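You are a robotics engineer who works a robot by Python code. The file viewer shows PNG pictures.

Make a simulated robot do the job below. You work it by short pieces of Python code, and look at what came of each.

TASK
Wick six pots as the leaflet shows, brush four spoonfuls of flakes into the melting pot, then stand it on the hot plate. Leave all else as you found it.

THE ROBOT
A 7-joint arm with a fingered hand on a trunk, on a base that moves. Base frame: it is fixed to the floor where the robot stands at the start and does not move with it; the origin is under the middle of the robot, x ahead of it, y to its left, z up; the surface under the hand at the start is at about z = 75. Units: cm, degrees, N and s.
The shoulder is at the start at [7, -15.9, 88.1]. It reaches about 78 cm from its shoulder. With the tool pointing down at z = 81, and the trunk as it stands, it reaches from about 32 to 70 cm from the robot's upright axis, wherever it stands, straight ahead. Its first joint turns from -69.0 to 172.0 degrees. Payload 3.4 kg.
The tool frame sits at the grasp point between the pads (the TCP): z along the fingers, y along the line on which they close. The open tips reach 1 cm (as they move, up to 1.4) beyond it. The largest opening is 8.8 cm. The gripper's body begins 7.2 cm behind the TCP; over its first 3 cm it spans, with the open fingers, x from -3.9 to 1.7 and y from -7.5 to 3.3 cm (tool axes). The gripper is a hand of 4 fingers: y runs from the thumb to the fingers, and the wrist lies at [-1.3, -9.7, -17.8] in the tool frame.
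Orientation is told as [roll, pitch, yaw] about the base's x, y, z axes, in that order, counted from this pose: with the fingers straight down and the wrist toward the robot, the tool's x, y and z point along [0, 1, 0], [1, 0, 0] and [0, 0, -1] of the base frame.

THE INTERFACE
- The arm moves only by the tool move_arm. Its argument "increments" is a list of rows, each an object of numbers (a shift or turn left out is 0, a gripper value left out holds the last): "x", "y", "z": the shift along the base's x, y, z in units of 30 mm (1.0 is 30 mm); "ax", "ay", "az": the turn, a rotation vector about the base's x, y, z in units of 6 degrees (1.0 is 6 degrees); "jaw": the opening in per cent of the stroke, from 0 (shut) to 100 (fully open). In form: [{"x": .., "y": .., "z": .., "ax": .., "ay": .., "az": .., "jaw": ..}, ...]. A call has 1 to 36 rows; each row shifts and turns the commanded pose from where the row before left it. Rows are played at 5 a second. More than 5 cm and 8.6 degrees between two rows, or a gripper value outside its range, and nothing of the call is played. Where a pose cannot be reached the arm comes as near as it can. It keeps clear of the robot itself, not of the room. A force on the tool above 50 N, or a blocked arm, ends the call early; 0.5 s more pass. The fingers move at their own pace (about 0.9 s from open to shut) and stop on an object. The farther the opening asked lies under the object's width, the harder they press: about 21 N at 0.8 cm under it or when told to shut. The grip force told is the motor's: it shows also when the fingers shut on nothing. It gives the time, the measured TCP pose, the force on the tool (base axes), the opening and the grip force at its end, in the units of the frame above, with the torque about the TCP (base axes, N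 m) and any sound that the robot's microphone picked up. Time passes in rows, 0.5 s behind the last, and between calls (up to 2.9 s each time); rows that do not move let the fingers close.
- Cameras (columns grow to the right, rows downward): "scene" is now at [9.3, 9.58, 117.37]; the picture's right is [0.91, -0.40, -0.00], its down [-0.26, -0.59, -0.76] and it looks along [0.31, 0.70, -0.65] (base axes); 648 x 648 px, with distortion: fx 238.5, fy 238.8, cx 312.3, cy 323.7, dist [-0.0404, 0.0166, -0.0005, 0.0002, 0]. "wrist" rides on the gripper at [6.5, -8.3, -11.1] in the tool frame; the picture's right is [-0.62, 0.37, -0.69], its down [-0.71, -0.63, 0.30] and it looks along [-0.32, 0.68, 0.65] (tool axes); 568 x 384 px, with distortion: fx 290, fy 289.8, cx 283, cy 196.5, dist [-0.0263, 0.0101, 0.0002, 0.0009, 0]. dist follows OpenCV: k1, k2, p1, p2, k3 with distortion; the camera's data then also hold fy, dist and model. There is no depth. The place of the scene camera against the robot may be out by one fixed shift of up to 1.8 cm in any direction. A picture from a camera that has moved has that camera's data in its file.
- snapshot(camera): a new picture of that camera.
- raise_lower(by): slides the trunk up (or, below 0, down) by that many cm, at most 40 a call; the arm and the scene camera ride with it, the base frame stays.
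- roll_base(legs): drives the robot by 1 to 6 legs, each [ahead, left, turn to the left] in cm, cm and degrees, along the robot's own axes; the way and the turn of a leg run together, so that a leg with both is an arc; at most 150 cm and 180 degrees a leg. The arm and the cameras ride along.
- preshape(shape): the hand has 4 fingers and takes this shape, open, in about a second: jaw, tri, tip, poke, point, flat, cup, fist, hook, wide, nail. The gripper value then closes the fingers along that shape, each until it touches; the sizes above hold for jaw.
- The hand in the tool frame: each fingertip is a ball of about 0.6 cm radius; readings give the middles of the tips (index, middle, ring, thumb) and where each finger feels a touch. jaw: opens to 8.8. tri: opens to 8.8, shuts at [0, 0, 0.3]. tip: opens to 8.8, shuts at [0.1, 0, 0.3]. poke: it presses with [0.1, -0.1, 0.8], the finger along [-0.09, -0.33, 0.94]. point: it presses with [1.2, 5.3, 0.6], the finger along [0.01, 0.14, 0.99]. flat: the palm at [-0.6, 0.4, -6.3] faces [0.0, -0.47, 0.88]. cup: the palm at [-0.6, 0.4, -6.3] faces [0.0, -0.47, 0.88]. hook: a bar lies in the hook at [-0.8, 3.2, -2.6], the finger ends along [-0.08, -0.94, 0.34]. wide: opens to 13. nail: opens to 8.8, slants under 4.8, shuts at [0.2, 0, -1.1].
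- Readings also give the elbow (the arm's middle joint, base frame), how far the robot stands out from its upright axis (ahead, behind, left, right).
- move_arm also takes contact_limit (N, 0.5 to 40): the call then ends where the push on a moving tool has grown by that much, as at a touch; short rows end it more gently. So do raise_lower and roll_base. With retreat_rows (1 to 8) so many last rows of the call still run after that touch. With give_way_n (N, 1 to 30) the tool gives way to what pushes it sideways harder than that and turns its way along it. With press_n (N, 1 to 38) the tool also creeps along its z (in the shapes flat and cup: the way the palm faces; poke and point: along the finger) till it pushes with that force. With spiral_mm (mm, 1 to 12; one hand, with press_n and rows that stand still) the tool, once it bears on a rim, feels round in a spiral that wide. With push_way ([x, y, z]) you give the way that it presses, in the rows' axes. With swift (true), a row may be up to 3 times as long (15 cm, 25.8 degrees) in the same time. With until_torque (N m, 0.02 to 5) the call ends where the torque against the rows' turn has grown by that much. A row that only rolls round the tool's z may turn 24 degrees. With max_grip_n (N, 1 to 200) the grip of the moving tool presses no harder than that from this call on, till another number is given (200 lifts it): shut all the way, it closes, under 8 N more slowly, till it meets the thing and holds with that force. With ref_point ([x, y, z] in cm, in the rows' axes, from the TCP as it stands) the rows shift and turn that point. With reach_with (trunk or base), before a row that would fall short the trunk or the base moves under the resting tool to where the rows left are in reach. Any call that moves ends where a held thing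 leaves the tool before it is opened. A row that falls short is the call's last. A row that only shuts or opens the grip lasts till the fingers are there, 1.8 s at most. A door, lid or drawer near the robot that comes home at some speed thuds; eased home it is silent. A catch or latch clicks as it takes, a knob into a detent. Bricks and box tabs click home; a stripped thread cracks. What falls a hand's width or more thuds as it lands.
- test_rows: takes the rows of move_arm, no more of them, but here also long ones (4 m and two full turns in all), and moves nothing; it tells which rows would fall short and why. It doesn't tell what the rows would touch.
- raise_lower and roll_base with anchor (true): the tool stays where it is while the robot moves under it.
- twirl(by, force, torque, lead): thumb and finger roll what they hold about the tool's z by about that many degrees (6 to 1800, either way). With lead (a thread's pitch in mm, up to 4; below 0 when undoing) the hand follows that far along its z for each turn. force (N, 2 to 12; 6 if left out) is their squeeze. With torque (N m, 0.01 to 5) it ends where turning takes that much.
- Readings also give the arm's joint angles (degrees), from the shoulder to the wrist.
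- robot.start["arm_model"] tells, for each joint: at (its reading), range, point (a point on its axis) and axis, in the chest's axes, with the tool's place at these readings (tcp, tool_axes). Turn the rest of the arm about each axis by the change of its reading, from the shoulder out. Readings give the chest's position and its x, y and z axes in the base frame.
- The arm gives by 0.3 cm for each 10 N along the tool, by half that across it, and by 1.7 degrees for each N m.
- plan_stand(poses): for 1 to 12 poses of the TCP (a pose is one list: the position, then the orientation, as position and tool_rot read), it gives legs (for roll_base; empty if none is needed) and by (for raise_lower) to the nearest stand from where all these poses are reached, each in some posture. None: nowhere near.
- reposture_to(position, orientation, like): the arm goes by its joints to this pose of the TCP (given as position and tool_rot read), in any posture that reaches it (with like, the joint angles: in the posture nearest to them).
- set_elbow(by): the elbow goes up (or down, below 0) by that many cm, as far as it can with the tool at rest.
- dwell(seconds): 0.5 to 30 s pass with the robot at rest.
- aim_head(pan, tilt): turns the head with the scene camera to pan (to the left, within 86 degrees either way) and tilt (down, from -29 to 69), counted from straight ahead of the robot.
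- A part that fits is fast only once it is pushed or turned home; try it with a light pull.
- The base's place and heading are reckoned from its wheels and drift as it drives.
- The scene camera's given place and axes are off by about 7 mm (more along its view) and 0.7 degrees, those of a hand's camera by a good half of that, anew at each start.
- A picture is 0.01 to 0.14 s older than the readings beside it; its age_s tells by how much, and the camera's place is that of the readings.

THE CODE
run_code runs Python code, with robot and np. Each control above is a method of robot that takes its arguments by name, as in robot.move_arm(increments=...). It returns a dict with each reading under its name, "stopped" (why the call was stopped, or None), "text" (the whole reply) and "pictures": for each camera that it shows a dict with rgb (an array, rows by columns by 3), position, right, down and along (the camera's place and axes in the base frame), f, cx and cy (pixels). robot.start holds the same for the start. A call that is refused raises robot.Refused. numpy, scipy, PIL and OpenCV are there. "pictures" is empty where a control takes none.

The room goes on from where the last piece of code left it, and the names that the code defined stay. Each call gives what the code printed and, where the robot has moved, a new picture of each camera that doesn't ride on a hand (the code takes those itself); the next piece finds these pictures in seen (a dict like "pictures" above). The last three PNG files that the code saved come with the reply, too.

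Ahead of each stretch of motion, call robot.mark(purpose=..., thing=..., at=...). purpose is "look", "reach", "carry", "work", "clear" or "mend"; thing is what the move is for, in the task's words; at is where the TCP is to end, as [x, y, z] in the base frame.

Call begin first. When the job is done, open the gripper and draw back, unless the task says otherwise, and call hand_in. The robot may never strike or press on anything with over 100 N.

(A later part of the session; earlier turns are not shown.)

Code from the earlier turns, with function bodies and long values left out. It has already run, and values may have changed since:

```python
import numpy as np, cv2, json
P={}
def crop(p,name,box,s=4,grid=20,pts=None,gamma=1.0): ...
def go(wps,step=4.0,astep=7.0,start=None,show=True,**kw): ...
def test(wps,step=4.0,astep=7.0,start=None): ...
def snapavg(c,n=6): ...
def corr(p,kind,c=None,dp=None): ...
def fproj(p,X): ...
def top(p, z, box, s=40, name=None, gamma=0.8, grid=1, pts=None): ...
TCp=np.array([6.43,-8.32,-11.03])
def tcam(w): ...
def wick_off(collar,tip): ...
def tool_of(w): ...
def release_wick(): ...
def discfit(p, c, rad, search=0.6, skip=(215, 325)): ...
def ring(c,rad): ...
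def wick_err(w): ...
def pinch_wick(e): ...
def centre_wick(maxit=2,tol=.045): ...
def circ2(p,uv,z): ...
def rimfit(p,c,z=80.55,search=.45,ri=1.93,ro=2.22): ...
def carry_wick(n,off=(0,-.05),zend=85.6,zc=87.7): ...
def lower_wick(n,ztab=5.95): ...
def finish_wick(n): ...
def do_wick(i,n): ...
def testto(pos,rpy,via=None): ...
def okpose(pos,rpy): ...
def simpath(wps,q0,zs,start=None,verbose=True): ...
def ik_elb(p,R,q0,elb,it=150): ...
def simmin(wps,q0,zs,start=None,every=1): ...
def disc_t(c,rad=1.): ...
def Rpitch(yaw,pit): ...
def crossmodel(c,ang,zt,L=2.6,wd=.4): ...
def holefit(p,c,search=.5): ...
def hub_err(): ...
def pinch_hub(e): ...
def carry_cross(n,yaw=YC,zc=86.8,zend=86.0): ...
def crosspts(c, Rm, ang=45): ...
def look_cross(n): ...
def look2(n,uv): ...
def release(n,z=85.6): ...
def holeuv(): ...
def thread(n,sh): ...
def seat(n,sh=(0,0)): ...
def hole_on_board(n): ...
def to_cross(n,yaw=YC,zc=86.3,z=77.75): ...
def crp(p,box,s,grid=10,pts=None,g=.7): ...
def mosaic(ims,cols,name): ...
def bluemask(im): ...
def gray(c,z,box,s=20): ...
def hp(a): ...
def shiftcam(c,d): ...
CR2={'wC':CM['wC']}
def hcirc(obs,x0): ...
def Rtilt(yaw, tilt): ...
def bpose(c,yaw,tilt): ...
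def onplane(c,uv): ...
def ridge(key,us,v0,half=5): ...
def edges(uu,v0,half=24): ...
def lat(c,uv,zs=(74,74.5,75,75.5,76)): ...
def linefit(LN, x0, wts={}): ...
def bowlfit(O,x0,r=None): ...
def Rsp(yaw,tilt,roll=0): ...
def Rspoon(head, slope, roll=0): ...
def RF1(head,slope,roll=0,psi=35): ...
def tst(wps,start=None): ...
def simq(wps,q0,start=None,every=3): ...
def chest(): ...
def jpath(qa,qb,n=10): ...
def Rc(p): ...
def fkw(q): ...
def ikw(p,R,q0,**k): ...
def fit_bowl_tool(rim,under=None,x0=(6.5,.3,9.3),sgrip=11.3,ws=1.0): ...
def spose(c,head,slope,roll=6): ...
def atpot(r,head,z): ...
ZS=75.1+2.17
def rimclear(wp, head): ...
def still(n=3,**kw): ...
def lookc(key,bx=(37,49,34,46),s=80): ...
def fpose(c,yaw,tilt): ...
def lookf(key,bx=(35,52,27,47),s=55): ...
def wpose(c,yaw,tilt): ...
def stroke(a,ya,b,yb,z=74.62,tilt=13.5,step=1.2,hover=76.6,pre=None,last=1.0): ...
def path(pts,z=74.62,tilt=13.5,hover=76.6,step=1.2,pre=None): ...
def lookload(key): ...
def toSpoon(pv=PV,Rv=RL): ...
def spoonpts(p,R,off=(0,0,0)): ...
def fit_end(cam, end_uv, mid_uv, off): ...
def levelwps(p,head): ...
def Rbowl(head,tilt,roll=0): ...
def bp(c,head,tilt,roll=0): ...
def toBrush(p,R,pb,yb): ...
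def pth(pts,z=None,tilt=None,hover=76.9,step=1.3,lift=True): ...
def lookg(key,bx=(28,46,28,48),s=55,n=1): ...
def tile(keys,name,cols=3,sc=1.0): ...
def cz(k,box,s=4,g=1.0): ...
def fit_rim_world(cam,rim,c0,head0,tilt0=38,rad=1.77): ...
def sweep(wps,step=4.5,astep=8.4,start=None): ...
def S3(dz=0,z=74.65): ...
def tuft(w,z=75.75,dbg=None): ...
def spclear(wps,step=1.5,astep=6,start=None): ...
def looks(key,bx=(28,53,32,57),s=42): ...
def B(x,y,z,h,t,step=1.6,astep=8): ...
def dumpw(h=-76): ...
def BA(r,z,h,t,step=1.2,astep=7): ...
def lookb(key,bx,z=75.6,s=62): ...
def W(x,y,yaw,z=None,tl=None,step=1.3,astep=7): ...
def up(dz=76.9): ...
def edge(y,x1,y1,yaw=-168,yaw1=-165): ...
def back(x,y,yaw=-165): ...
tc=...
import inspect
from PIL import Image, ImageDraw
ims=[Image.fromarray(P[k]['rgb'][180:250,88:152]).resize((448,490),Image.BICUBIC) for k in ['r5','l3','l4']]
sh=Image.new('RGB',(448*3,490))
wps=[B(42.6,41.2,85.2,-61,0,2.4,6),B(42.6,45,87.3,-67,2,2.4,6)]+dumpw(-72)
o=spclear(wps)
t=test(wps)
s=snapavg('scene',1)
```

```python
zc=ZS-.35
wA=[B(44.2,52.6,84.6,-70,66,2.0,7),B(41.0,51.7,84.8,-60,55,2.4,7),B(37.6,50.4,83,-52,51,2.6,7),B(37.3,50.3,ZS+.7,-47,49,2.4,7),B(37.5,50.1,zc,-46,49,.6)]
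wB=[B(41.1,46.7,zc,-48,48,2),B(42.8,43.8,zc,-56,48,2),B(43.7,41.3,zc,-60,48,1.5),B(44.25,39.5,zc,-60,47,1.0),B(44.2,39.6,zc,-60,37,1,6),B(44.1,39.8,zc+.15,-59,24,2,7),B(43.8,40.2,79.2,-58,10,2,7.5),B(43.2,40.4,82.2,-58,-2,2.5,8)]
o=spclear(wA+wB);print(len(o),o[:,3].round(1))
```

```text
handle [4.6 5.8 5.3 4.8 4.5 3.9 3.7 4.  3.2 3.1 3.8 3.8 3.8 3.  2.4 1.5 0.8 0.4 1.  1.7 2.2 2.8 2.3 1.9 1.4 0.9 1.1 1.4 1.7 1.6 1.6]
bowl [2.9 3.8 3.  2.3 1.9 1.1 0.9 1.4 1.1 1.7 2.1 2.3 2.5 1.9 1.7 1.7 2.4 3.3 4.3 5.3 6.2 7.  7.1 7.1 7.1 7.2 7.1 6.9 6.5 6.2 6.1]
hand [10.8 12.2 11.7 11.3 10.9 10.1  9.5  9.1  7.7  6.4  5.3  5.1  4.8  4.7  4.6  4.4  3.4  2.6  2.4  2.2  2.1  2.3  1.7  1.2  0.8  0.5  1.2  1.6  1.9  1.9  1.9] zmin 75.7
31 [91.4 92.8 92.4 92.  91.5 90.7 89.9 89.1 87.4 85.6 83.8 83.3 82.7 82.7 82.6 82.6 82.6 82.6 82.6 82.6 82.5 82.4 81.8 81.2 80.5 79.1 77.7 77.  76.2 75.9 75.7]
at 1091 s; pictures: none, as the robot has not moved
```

```python
wB=[B(41.0,46.7,zc,-45,48,2),B(42.7,43.8,zc,-51,48,2),B(43.7,41.3,zc,-58,48,1.5),B(44.25,39.5,zc,-58,47,1.0),B(44.2,39.6,zc,-57,37,1,6),B(44.1,39.8,zc+.15,-56,24,2,7),B(43.8,40.2,79.2,-56,10,2,7.5),B(43.2,40.4,82.2,-57,-2,2.5,8)]
o=spclear(wA+wB)
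t=test(wA+wB)
if 'every row' in t['text'] and o[:,:3].min()>0.6:
    robot.mark(purpose='work',thing='flakes to make up the short spoonfuls',at=list(map(float,wB[-1]['p'])))
    r=go(wA+wB)
    looks('l5')
```

```text
handle [4.6 5.8 5.3 4.8 4.5 3.9 3.7 4.  3.2 3.1 3.8 3.8 3.8 3.1 2.6 1.8 1.2 1.  1.3 1.8 2.4 3.  2.5 2.2 1.8 1.4 1.6 1.8 2.  1.8 1.8]
bowl [2.9 3.8 3.  2.3 1.9 1.1 0.9 1.4 1.1 1.7 2.1 2.3 2.5 1.9 1.7 1.8 2.4 3.3 4.3 5.4 6.2 7.  7.1 7.1 7.1 7.2 7.1 6.9 6.5 6.2 6.1]
hand [10.8 12.2 11.7 11.3 10.9 10.1  9.5  9.1  7.7  6.4  5.3  5.1  4.8  4.9  4.9  4.8  3.9  3.1  2.6  2.3  2.3  2.4  1.9  1.5  1.2  1.1  1.6  1.9  2.2  2.1  2. ] zmin 75.7
31 every row is in reach
fingertips at the last pose, as now bent (base frame): [[37.2, 49.5, 79.7], [33.0, 52.6, 79.6], [33.0, 54.1, 79.8], [37.1, 49.7, 80.4]]
stopped: None | t=1101.3 position=[36.95, 49.83, 79.91] tool_rot=[-170.7, 83.9, -17.2] wrist_force=[-0.1, -0.9, -0.5] torque=[0.03, 0.03, -0.01] gripper_width=0.01 finger_force=14.4
    touch: [[0.1, 0.0, 0.29], -, -, [0.08, -0.07, 0.22]]
    joint angles: [50.7, 56.1, 92.8, 121.0, -3.9, 86.0, 104.6]
    elbow: [7.54, 34.2, 96.39]
    joints allow a turn about the tool's z of: [60.0, -40.0]
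at 1102 s; pictures: scene, a.png, b.png, c.png
```

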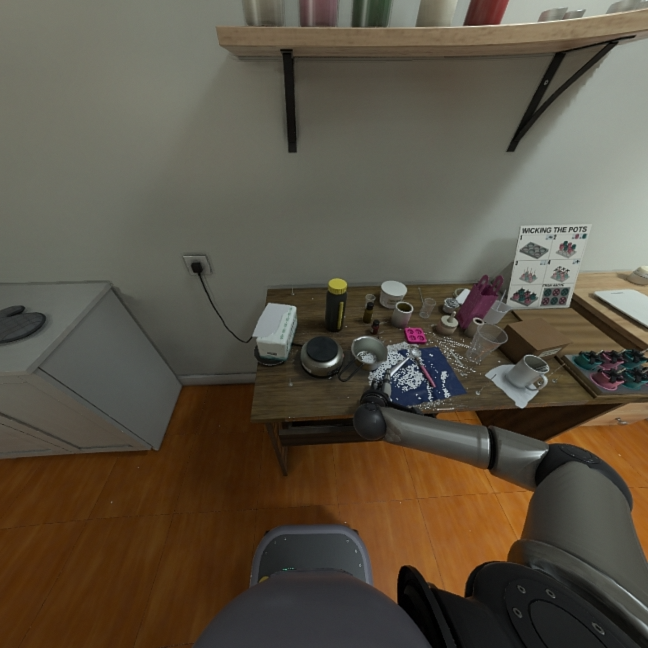

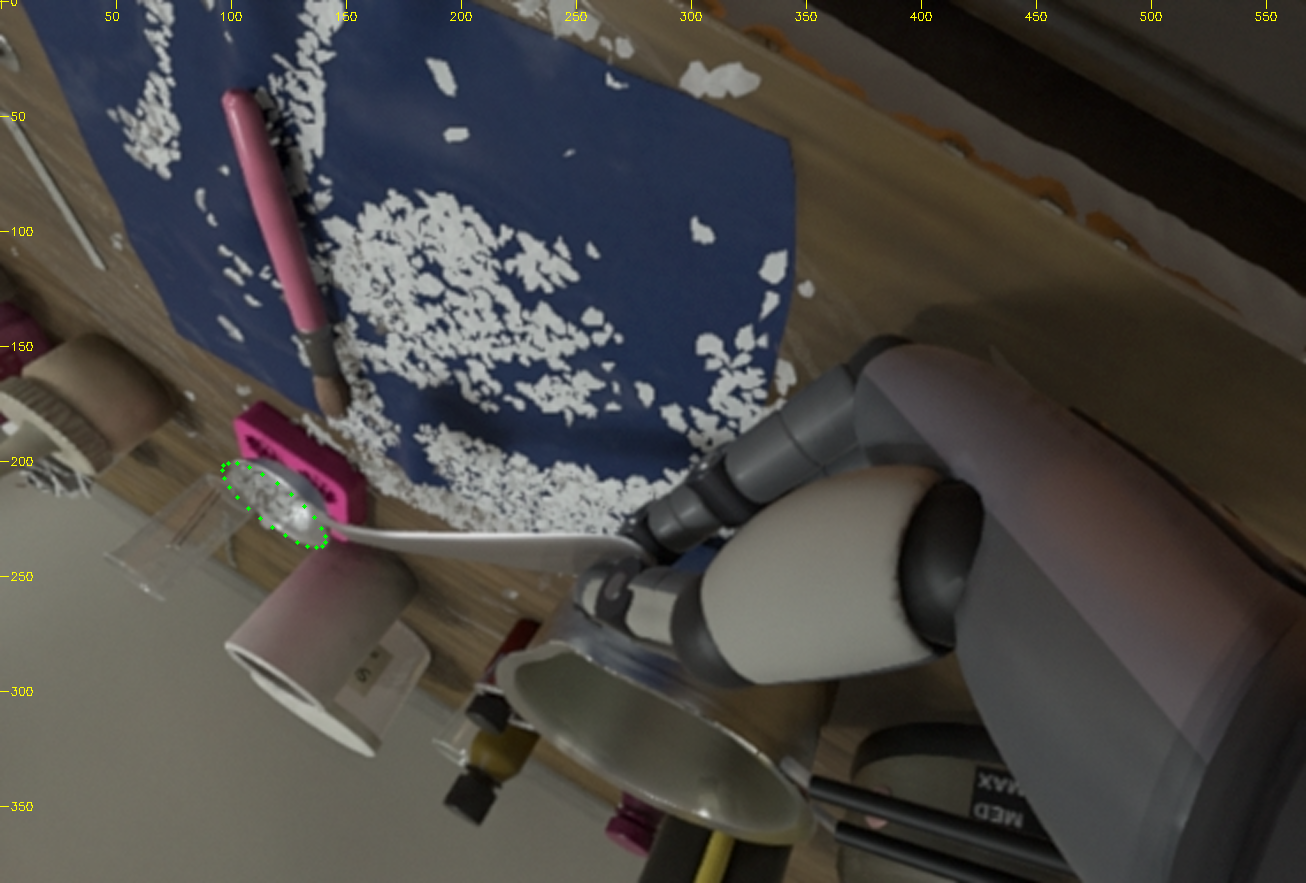

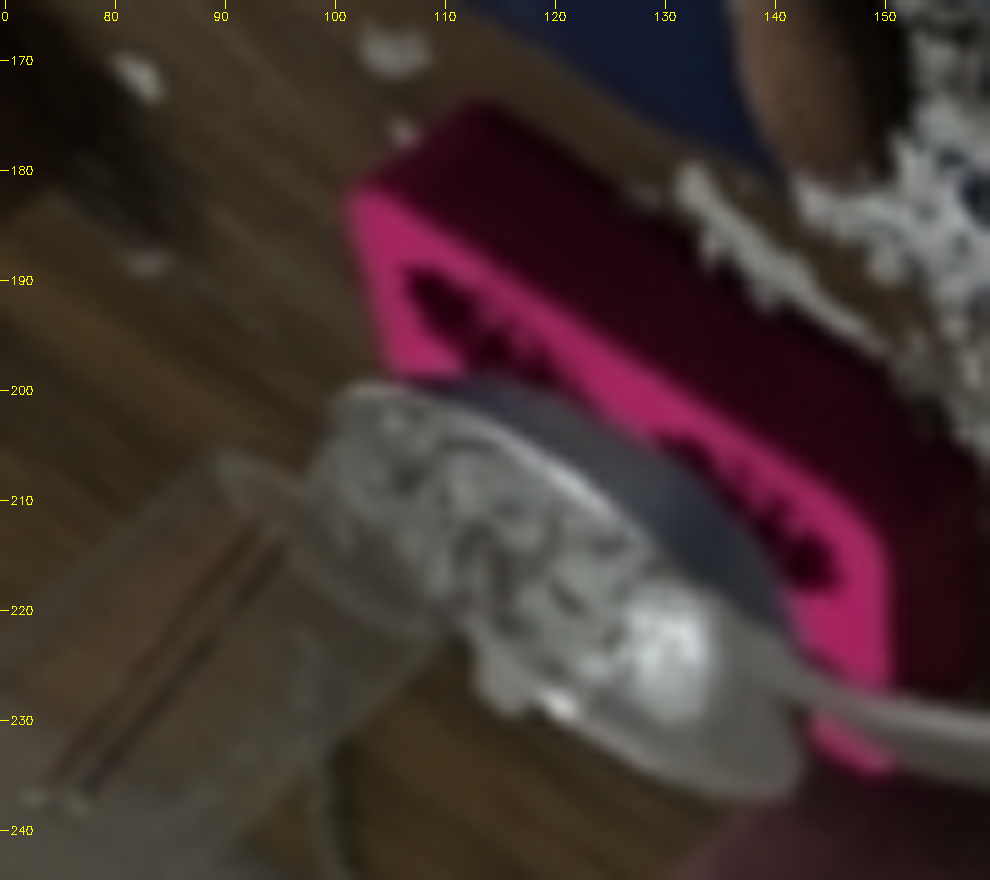

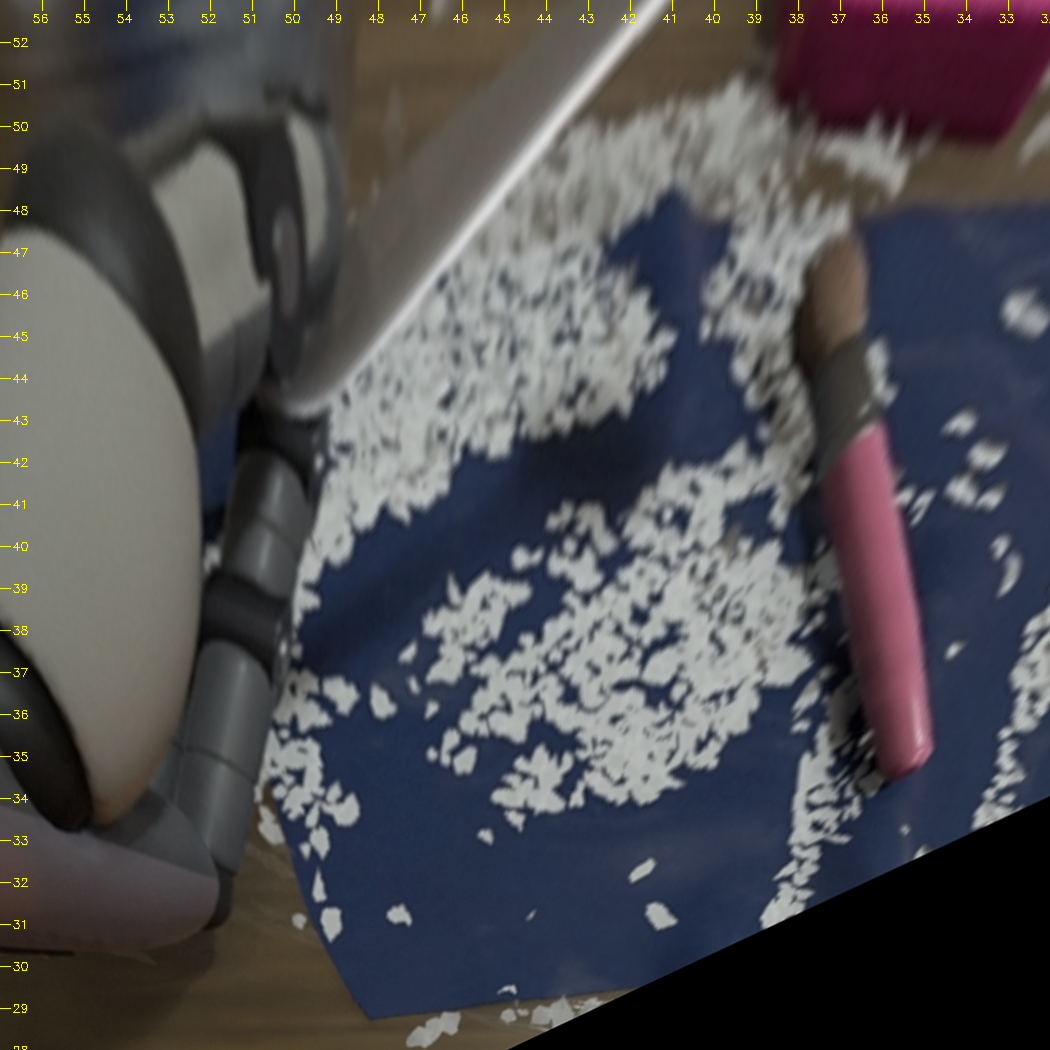

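```python
wps=[B(42.7,41.0,85.3,-59,0,2.4,6),B(42.6,45,87.3,-66,2,2.4,6)]+dumpw(-72)
o=spclear(wps)
t=test(wps)
if 'every row' in t['text'] and o[:,:3].min()>0.5:
    robot.mark(purpose='carry',thing='make-up spoonful of flakes into the melting pot',at=list(map(float,wps[-1]['p'])))
    r=go(wps)
    w=snapavg('wrist',1);P['d5']=w;CR2['d5']=corr(w,'w')
    crop(w,'b.png',(20,110,200,290),6,10,None,1.0)
    s=snapavg('scene',1);P['d5s']=s;CR2['d5s']=corr(s,'s')
    top(CR2['d5s'],75.6,(28,54,28,58),36,'a.png',.9)
```

```text
handle [2.1 3.2 3.5 4.2 4.8 4.8 5.  5.  4.9 4.7 4.3 4.  3.6 3.4 3.3 3.2 3.3 3.5 3.6]
bowl [6.1 6.3 5.5 5.  4.7 3.8 3.5 3.9 4.1 4.6 4.1 3.7 3.2 3.  2.8 2.6 2.6 2.5 2.4]
hand [1.9 2.7 1.7 0.9 1.7 1.6 2.1 2.6 3.6 4.9 5.5 6.  6.5 7.1 7.7 8.1 8.5 9.  9.5] zmin 77.5
19 every row is in reach
fingertips at the last pose, as now bent (base frame): [[43.0, 57.3, 90.9], [40.8, 57.8, 95.7], [41.6, 58.2, 96.9], [43.2, 56.8, 91.2]]
stopped: None | t=1109.1 position=[42.95, 57.36, 91.3] tool_rot=[-31.5, 16.5, 104.3] wrist_force=[0.3, 0.5, -0.9] torque=[-0.03, -0.01, 0.04] gripper_width=0.01 finger_force=13.7
    touch: [[0.05, 0.02, 0.29], -, -, [0.09, -0.07, 0.15]]
    joint angles: [66.6, 50.9, 125.0, 96.7, 87.7, 74.8, 99.5]
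    elbow: [12.28, 35.39, 100.76]
    joints allow a turn about the tool's z of: [60.0, -360.0]
at 1110 s; pictures: scene, b.png, a.png
```

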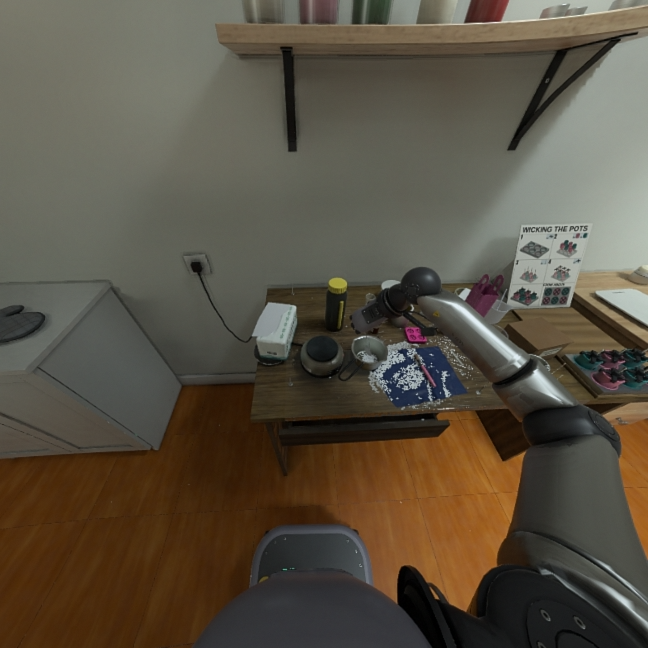

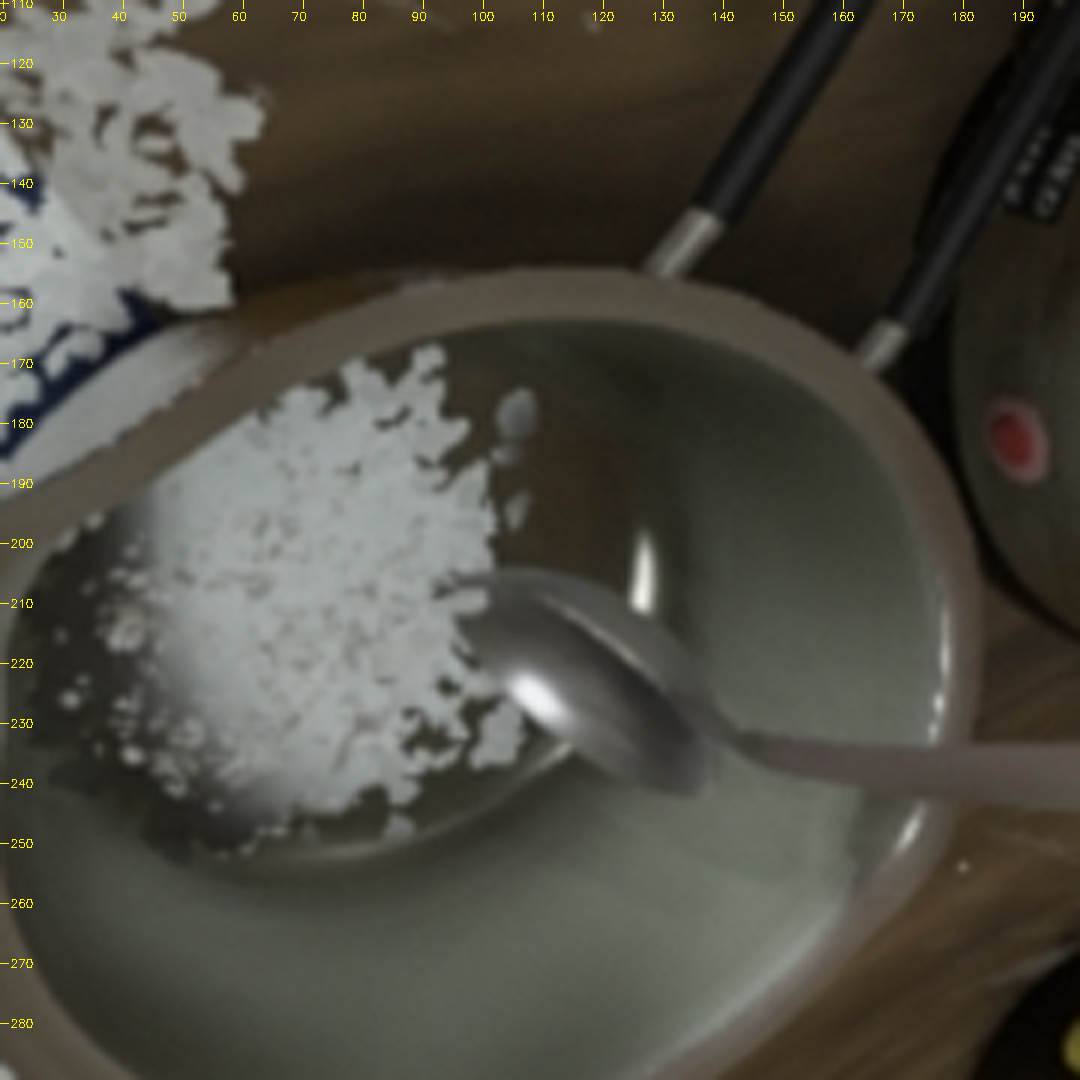

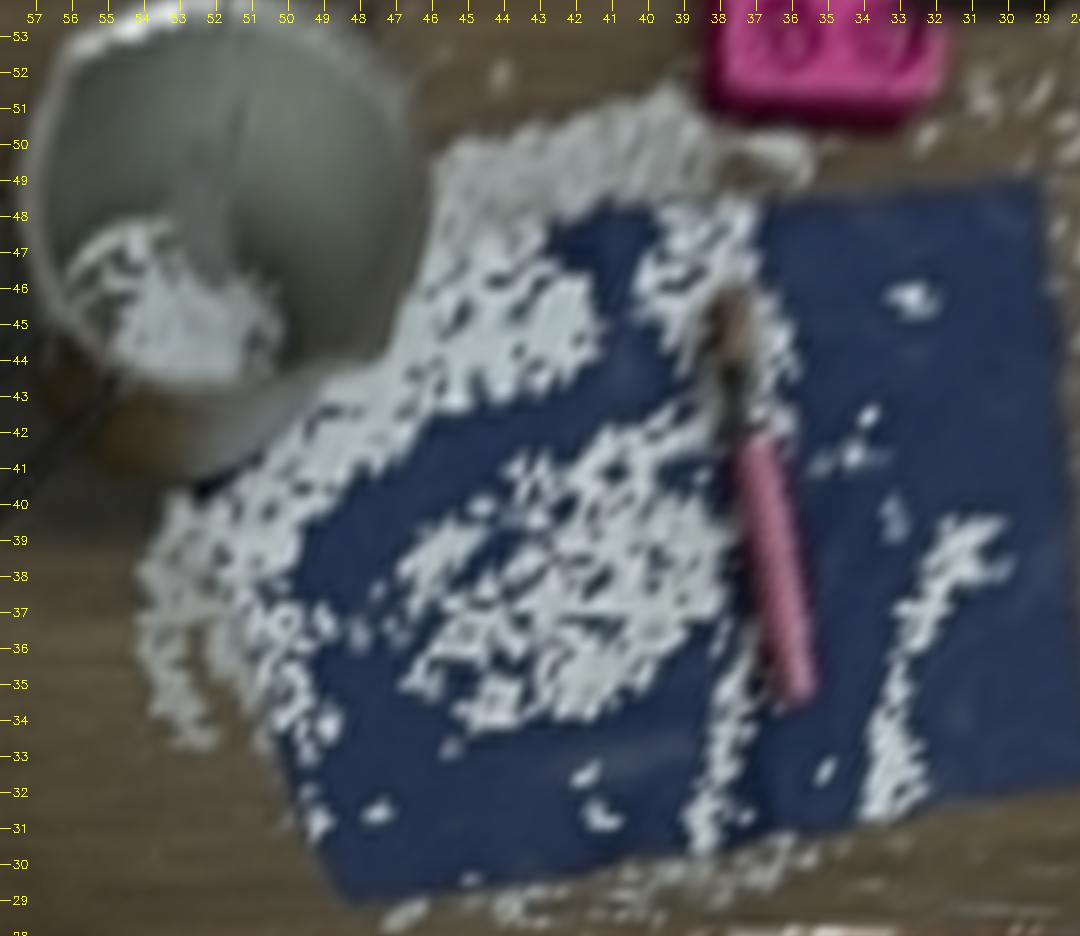

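```python
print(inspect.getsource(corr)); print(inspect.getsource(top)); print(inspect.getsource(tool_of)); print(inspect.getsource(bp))
print(CR2['d5']['position'])
for w_ in [B(44.4,53,80.8,-72,76),B(44.2,52.6,84.6,-70,66),B(44.2,52.6,84.6,-60,72),B(41.0,51.7,84.8,-60,55),B(41.0,51.7,84.8,-60,66),B(41.0,51.7,84.8,-70,70),B(37.6,48,83,-60,51),B(38,48,83,-60,62)]:
    c=w_['p']+w_['R']@np.array(tc['position']) if 'R' in w_ else None
    print(w_['p'].round(1),c.round(1))
```

```text
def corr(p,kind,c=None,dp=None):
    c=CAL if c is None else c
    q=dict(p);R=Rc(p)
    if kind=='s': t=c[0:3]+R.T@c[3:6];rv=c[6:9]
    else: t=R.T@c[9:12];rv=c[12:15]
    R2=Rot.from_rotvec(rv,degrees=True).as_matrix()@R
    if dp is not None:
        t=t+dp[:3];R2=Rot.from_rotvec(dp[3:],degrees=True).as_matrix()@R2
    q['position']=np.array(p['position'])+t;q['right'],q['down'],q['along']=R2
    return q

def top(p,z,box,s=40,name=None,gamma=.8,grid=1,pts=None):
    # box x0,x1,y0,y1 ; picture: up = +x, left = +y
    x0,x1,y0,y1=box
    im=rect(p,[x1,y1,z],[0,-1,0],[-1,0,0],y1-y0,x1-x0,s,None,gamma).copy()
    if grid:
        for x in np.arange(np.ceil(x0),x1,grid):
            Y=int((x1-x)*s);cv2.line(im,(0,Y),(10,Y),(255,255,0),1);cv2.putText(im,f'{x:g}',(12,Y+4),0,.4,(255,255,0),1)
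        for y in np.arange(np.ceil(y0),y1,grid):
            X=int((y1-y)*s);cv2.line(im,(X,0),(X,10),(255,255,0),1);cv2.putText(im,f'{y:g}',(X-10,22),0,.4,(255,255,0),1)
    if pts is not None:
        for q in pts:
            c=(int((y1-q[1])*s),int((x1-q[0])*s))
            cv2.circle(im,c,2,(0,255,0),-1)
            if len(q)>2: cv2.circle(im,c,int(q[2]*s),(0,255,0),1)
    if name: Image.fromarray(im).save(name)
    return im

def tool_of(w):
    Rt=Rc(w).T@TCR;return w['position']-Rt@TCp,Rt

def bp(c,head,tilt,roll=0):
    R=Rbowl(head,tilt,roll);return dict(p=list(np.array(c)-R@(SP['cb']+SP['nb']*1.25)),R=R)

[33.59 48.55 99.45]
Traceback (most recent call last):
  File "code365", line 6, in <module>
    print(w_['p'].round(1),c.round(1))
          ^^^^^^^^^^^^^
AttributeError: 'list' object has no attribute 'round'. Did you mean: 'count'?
at 1110 s; pictures: none, as the robot has not moved
```

```python
for w_ in [B(44.4,53,80.8,-72,76),B(44.2,52.6,84.6,-70,66),B(44.2,52.6,84.6,-60,72),B(44.2,52.6,84.6,-85,72),B(41.0,51.7,84.8,-60,55),B(41.0,51.7,84.8,-60,66),B(41.0,51.7,84.8,-70,70),B(37.6,48,83,-60,51),B(38,48,83,-60,62)]:
    c=np.array(w_['p'])+w_['R']@TCp
    d=np.array([44.65,53.4,75.6])-c
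    print(np.round(w_['p'],1),c.round(1),'dir',(d/np.linalg.norm(d)).round(2), 'px',fproj(tc,[(np.array([44.65,53.4,75.6])-w_['p'])@w_['R']]).round(0))
top(CR2['d5'],75.8,(39,50,48,59),90,'a.png',1.3)
top(CR2['d3'],75.8,(39,50,48,59),90,'b.png',1.3)
```

```text
[43.  57.3 91.3] [33.6 48.5 99.4] dir [ 0.41  0.18 -0.89] px [[ 83. 209.]]
[42.  58.5 94.1] [ 32.4  50.8 103.1] dir [ 0.4   0.09 -0.91] px [[ 90. 185.]]
[41.6 57.1 94.7] [ 33.9  47.1 103.2] dir [ 0.35  0.21 -0.91] px [[ 79. 193.]]
[43.7 57.8 94.7] [ 32.5  51.9 103.2] dir [ 0.4   0.05 -0.91] px [[ 80. 189.]]
[37.  58.6 93. ] [ 28.   50.9 102.5] dir [ 0.52  0.08 -0.85] px [[120. 206.]]
[37.9 57.1 94.3] [ 29.7  47.8 103.3] dir [ 0.47  0.17 -0.87] px [[102. 217.]]
[39.1 56.9 94.7] [ 29.7  48.6 103.4] dir [ 0.47  0.15 -0.87] px [[103. 216.]]
[33.3 55.4 90.6] [ 24.   48.2 100.3] dir [ 0.63  0.16 -0.76] px [[167. 239.]]
[34.5 54.  92.1] [ 26.1  45.2 101.3] dir [ 0.57  0.25 -0.78] px [[154. 242.]]
at 1110 s; pictures: a.png, b.png
```

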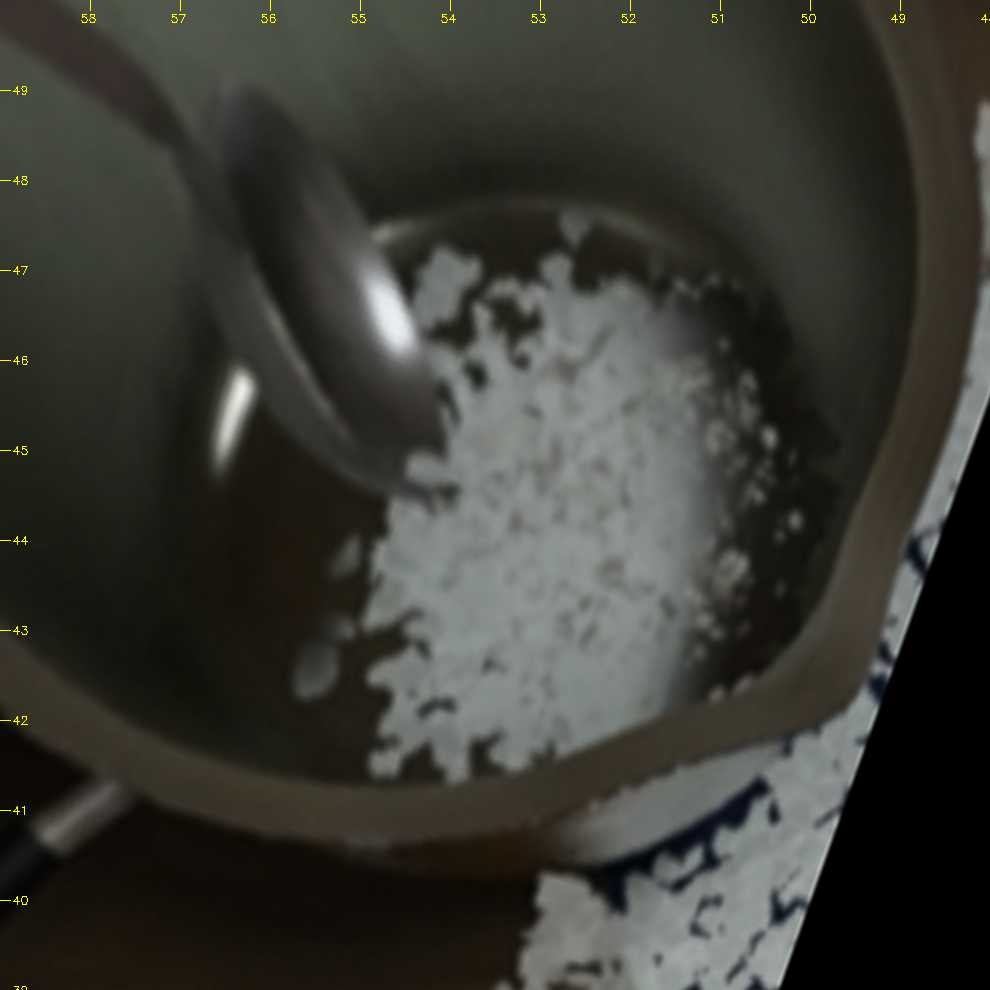

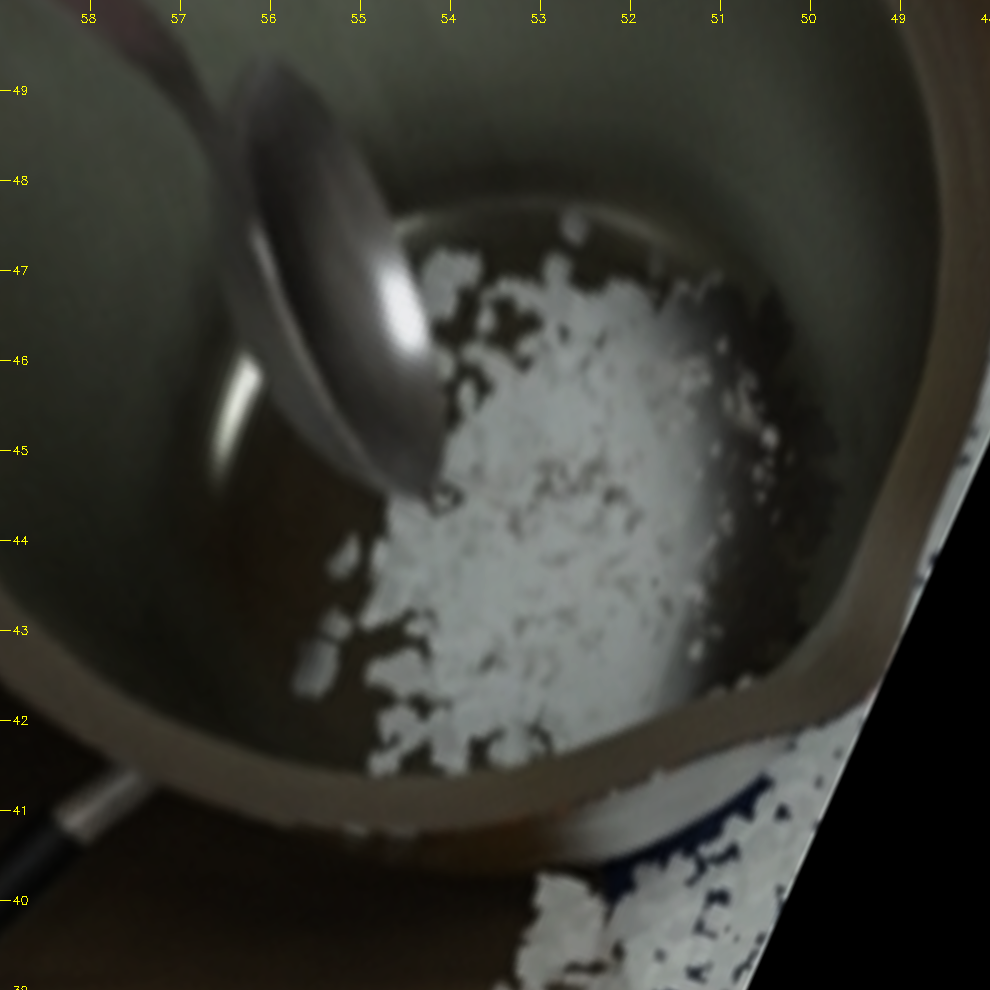

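```python
wps=[B(44.2,52.6,84.6,-44,73,2.0,7)]
o=spclear(wps)
t=test(wps)
if 'every row' in t['text'] and o[:,:3].min()>0.5:
    robot.mark(purpose='clear',thing='spoon out of the melting pot',at=list(map(float,wps[-1]['p'])))
    r=go(wps)
    w=snapavg('wrist',3);P['e1']=w;CR2['e1']=corr(w,'w');print(CR2['e1']['position'])
    top(CR2['e1'],75.8,(39,50,48,59),90,'a.png',1.3)
    crop(w,'b.png',(0,0,568,384),2.3,50,None,.9)
```

```text
handle [4.  4.6 5.2 5.9]
bowl [2.5 2.7 3.1 3.6]
hand [10.3 11.1 12.  12.9] zmin 90.9
4 every row is in reach
fingertips at the last pose, as now bent (base frame): [[40.6, 55.9, 94.4], [38.2, 55.6, 99.1], [38.7, 56.3, 100.4], [41.0, 55.7, 94.8]]
stopped: None | t=1114.6 position=[40.51, 56.01, 94.73] tool_rot=[-32.0, 19.8, 131.9] wrist_force=[0.2, -1.2, -1.9] torque=[0.02, -0.04, -0.03] gripper_width=0.01 finger_force=13.9
    touch: [[0.09, -0.06, 0.34], -, -, [0.06, -0.02, 0.19]]
    joint angles: [73.4, 53.1, 123.3, 92.2, 103.6, 86.6, 69.4]
    elbow: [12.11, 34.71, 103.22]
    joints allow a turn about the tool's z of: [80.0, -360.0]
[ 35.85  44.14 103.17]
at 1115 s; pictures: scene, a.png, b.png
```

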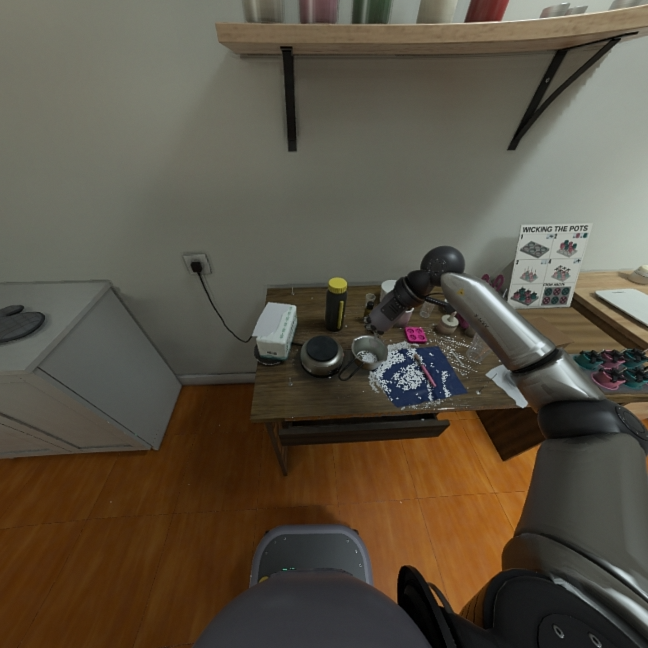

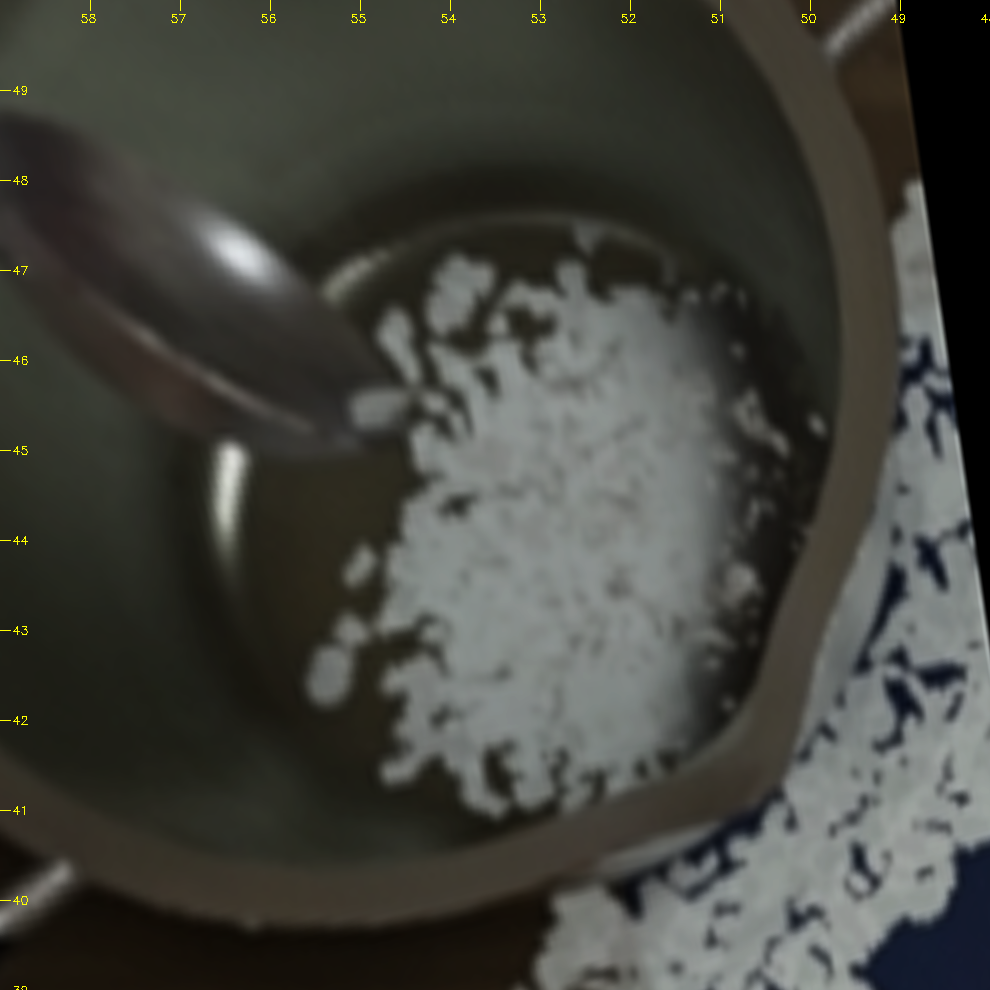

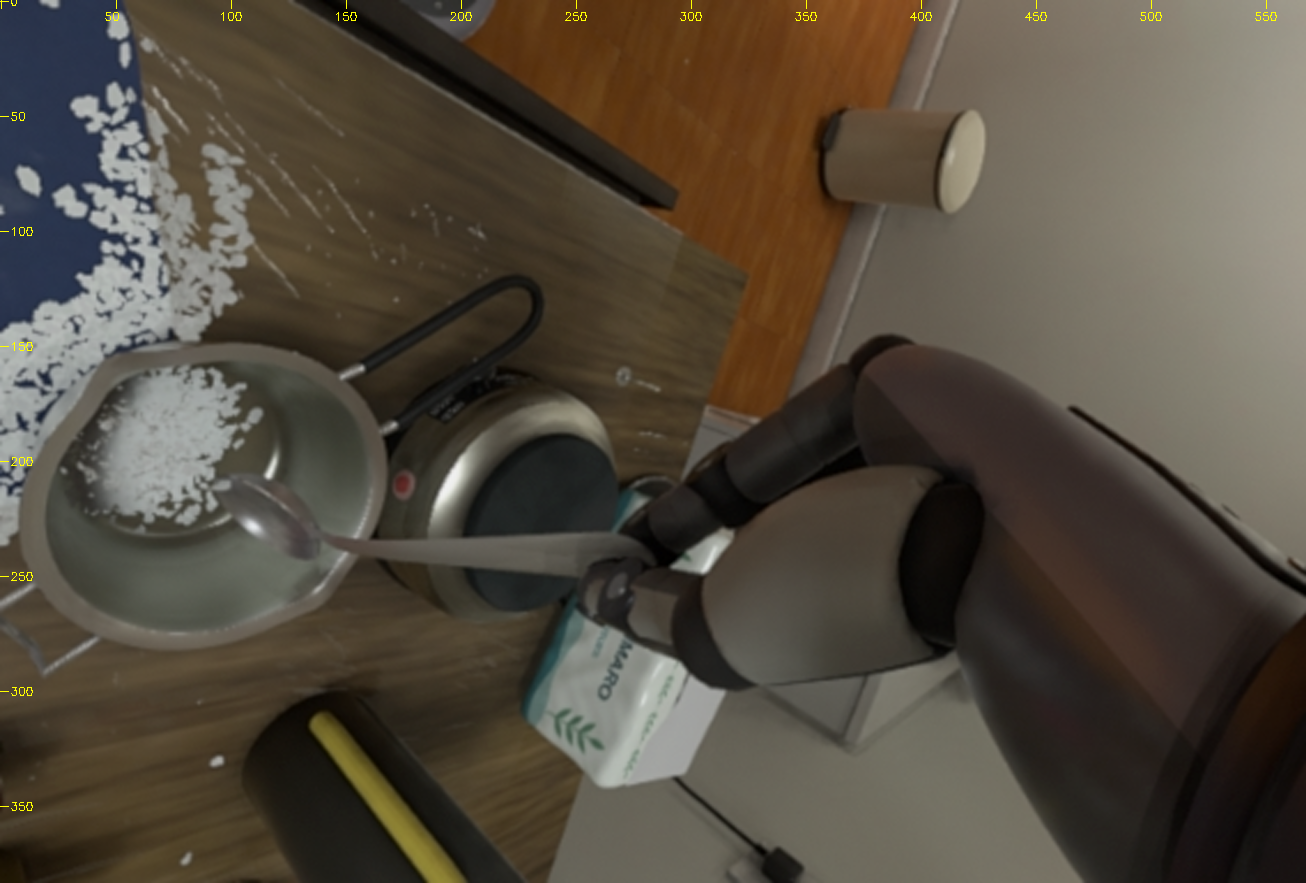

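```python
pc=np.array([44,52.3,76.0])
for a in [(42,50.5,85,-62,60),(41,49,85,-62,62),(40,48,84.5,-62,60),(40,47.5,84.5,-66,58),(39,47,84,-64,58),(42,50,85,-70,58),(42,48,85,-70,58),(41,47,85,-70,56),(42,47,85.5,-68,54),(40,46,84.5,-68,56)]:
    w_=B(*a);c=np.array(w_['p'])+w_['R']@TCp;d=pc-c
    print(a,c.round(1),'slope',(d[:2]/-d[2]).round(2),'px',fproj(tc,[(pc-w_['p'])@w_['R']]).round(0))
d=pc-CR2['e1']['position'];print(d[:2]/-d[2]);d=pc-CR2['d5']['position'];print(d[:2]/-d[2])
```

```text
(42, 50.5, 85, -62, 60) [ 29.7  48.7 103.1] slope [0.53 0.13] px [[114. 196.]]
(41, 49, 85, -62, 62) [ 29.   46.7 103.3] slope [0.55 0.21] px [[129. 204.]]
(40, 48, 84.5, -62, 60) [ 27.7  46.2 102.6] slope [0.61 0.23] px [[145. 213.]]
(40, 47.5, 84.5, -66, 58) [ 27.4  47.2 102.5] slope [0.63 0.19] px [[156. 208.]]
(39, 47, 84, -64, 58) [ 26.4  46.2 102. ] slope [0.68 0.23] px [[161. 220.]]
(42, 50, 85, -70, 58) [ 29.4  50.5 103. ] slope [0.54 0.06] px [[126. 190.]]
(42, 48, 85, -70, 58) [ 29.4  48.5 103. ] slope [0.54 0.14] px [[149. 186.]]
(41, 47, 85, -70, 56) [ 28.1  48.1 102.8] slope [0.59 0.16] px [[164. 192.]]
(42, 47, 85.5, -68, 54) [ 28.9  48.3 103.1] slope [0.56 0.15] px [[165. 181.]]
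(40, 46, 84.5, -68, 56) [ 27.1  46.7 102.3] slope [0.64 0.21] px [[175. 202.]]
[0.3 0.3]
[0.44 0.16]
at 1115 s; pictures: none, as the robot has not moved
```

```python
wps=[B(41.3,47.3,85,-69,57,2.4,7)]
o=spclear(wps)
t=test(wps)
if 'every row' in t['text'] and o[:,:3].min()>0.5:
    robot.mark(purpose='reach',thing='flakes on the mat',at=list(map(float,wps[-1]['p'])))
    r=go(wps)
    w=snapavg('wrist',3);P['e2']=w;CR2['e2']=corr(w,'w');print(CR2['e2']['position'])
    top(CR2['e2'],75.8,(39,50,48,59),90,'a.png',1.3)
    crop(w,'b.png',(0,0,568,384),2.3,50,None,.9)
```

```text
handle [5.5 5.2 5.  4.8 4.7]
bowl [3.1 2.7 2.2 1.9 2. ]
hand [12.5 12.2 11.9 11.6 11.4] zmin 92.0
5 every row is in reach
fingertips at the last pose, as now bent (base frame): [[38.7, 54.3, 93.1], [35.9, 56.1, 97.3], [36.6, 56.9, 98.4], [38.9, 54.0, 93.6]]
stopped: None | t=1119.8 position=[38.67, 54.31, 93.47] tool_rot=[-33.5, 35.6, 106.1] wrist_force=[-0.2, -0.5, -0.3] torque=[0.05, 0.01, 0.0] gripper_width=0.01 finger_force=13.8
    touch: [[0.1, 0.06, 0.25], -, -, [0.13, -0.08, 0.11]]
    joint angles: [73.0, 59.2, 118.6, 113.9, 77.6, 81.1, 104.2]
    elbow: [9.95, 32.83, 103.8]
    joints allow a turn about the tool's z of: [60.0, -360.0]
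[ 28.47  47.99 102.95]
at 1120 s; pictures: scene, a.png, b.png
```

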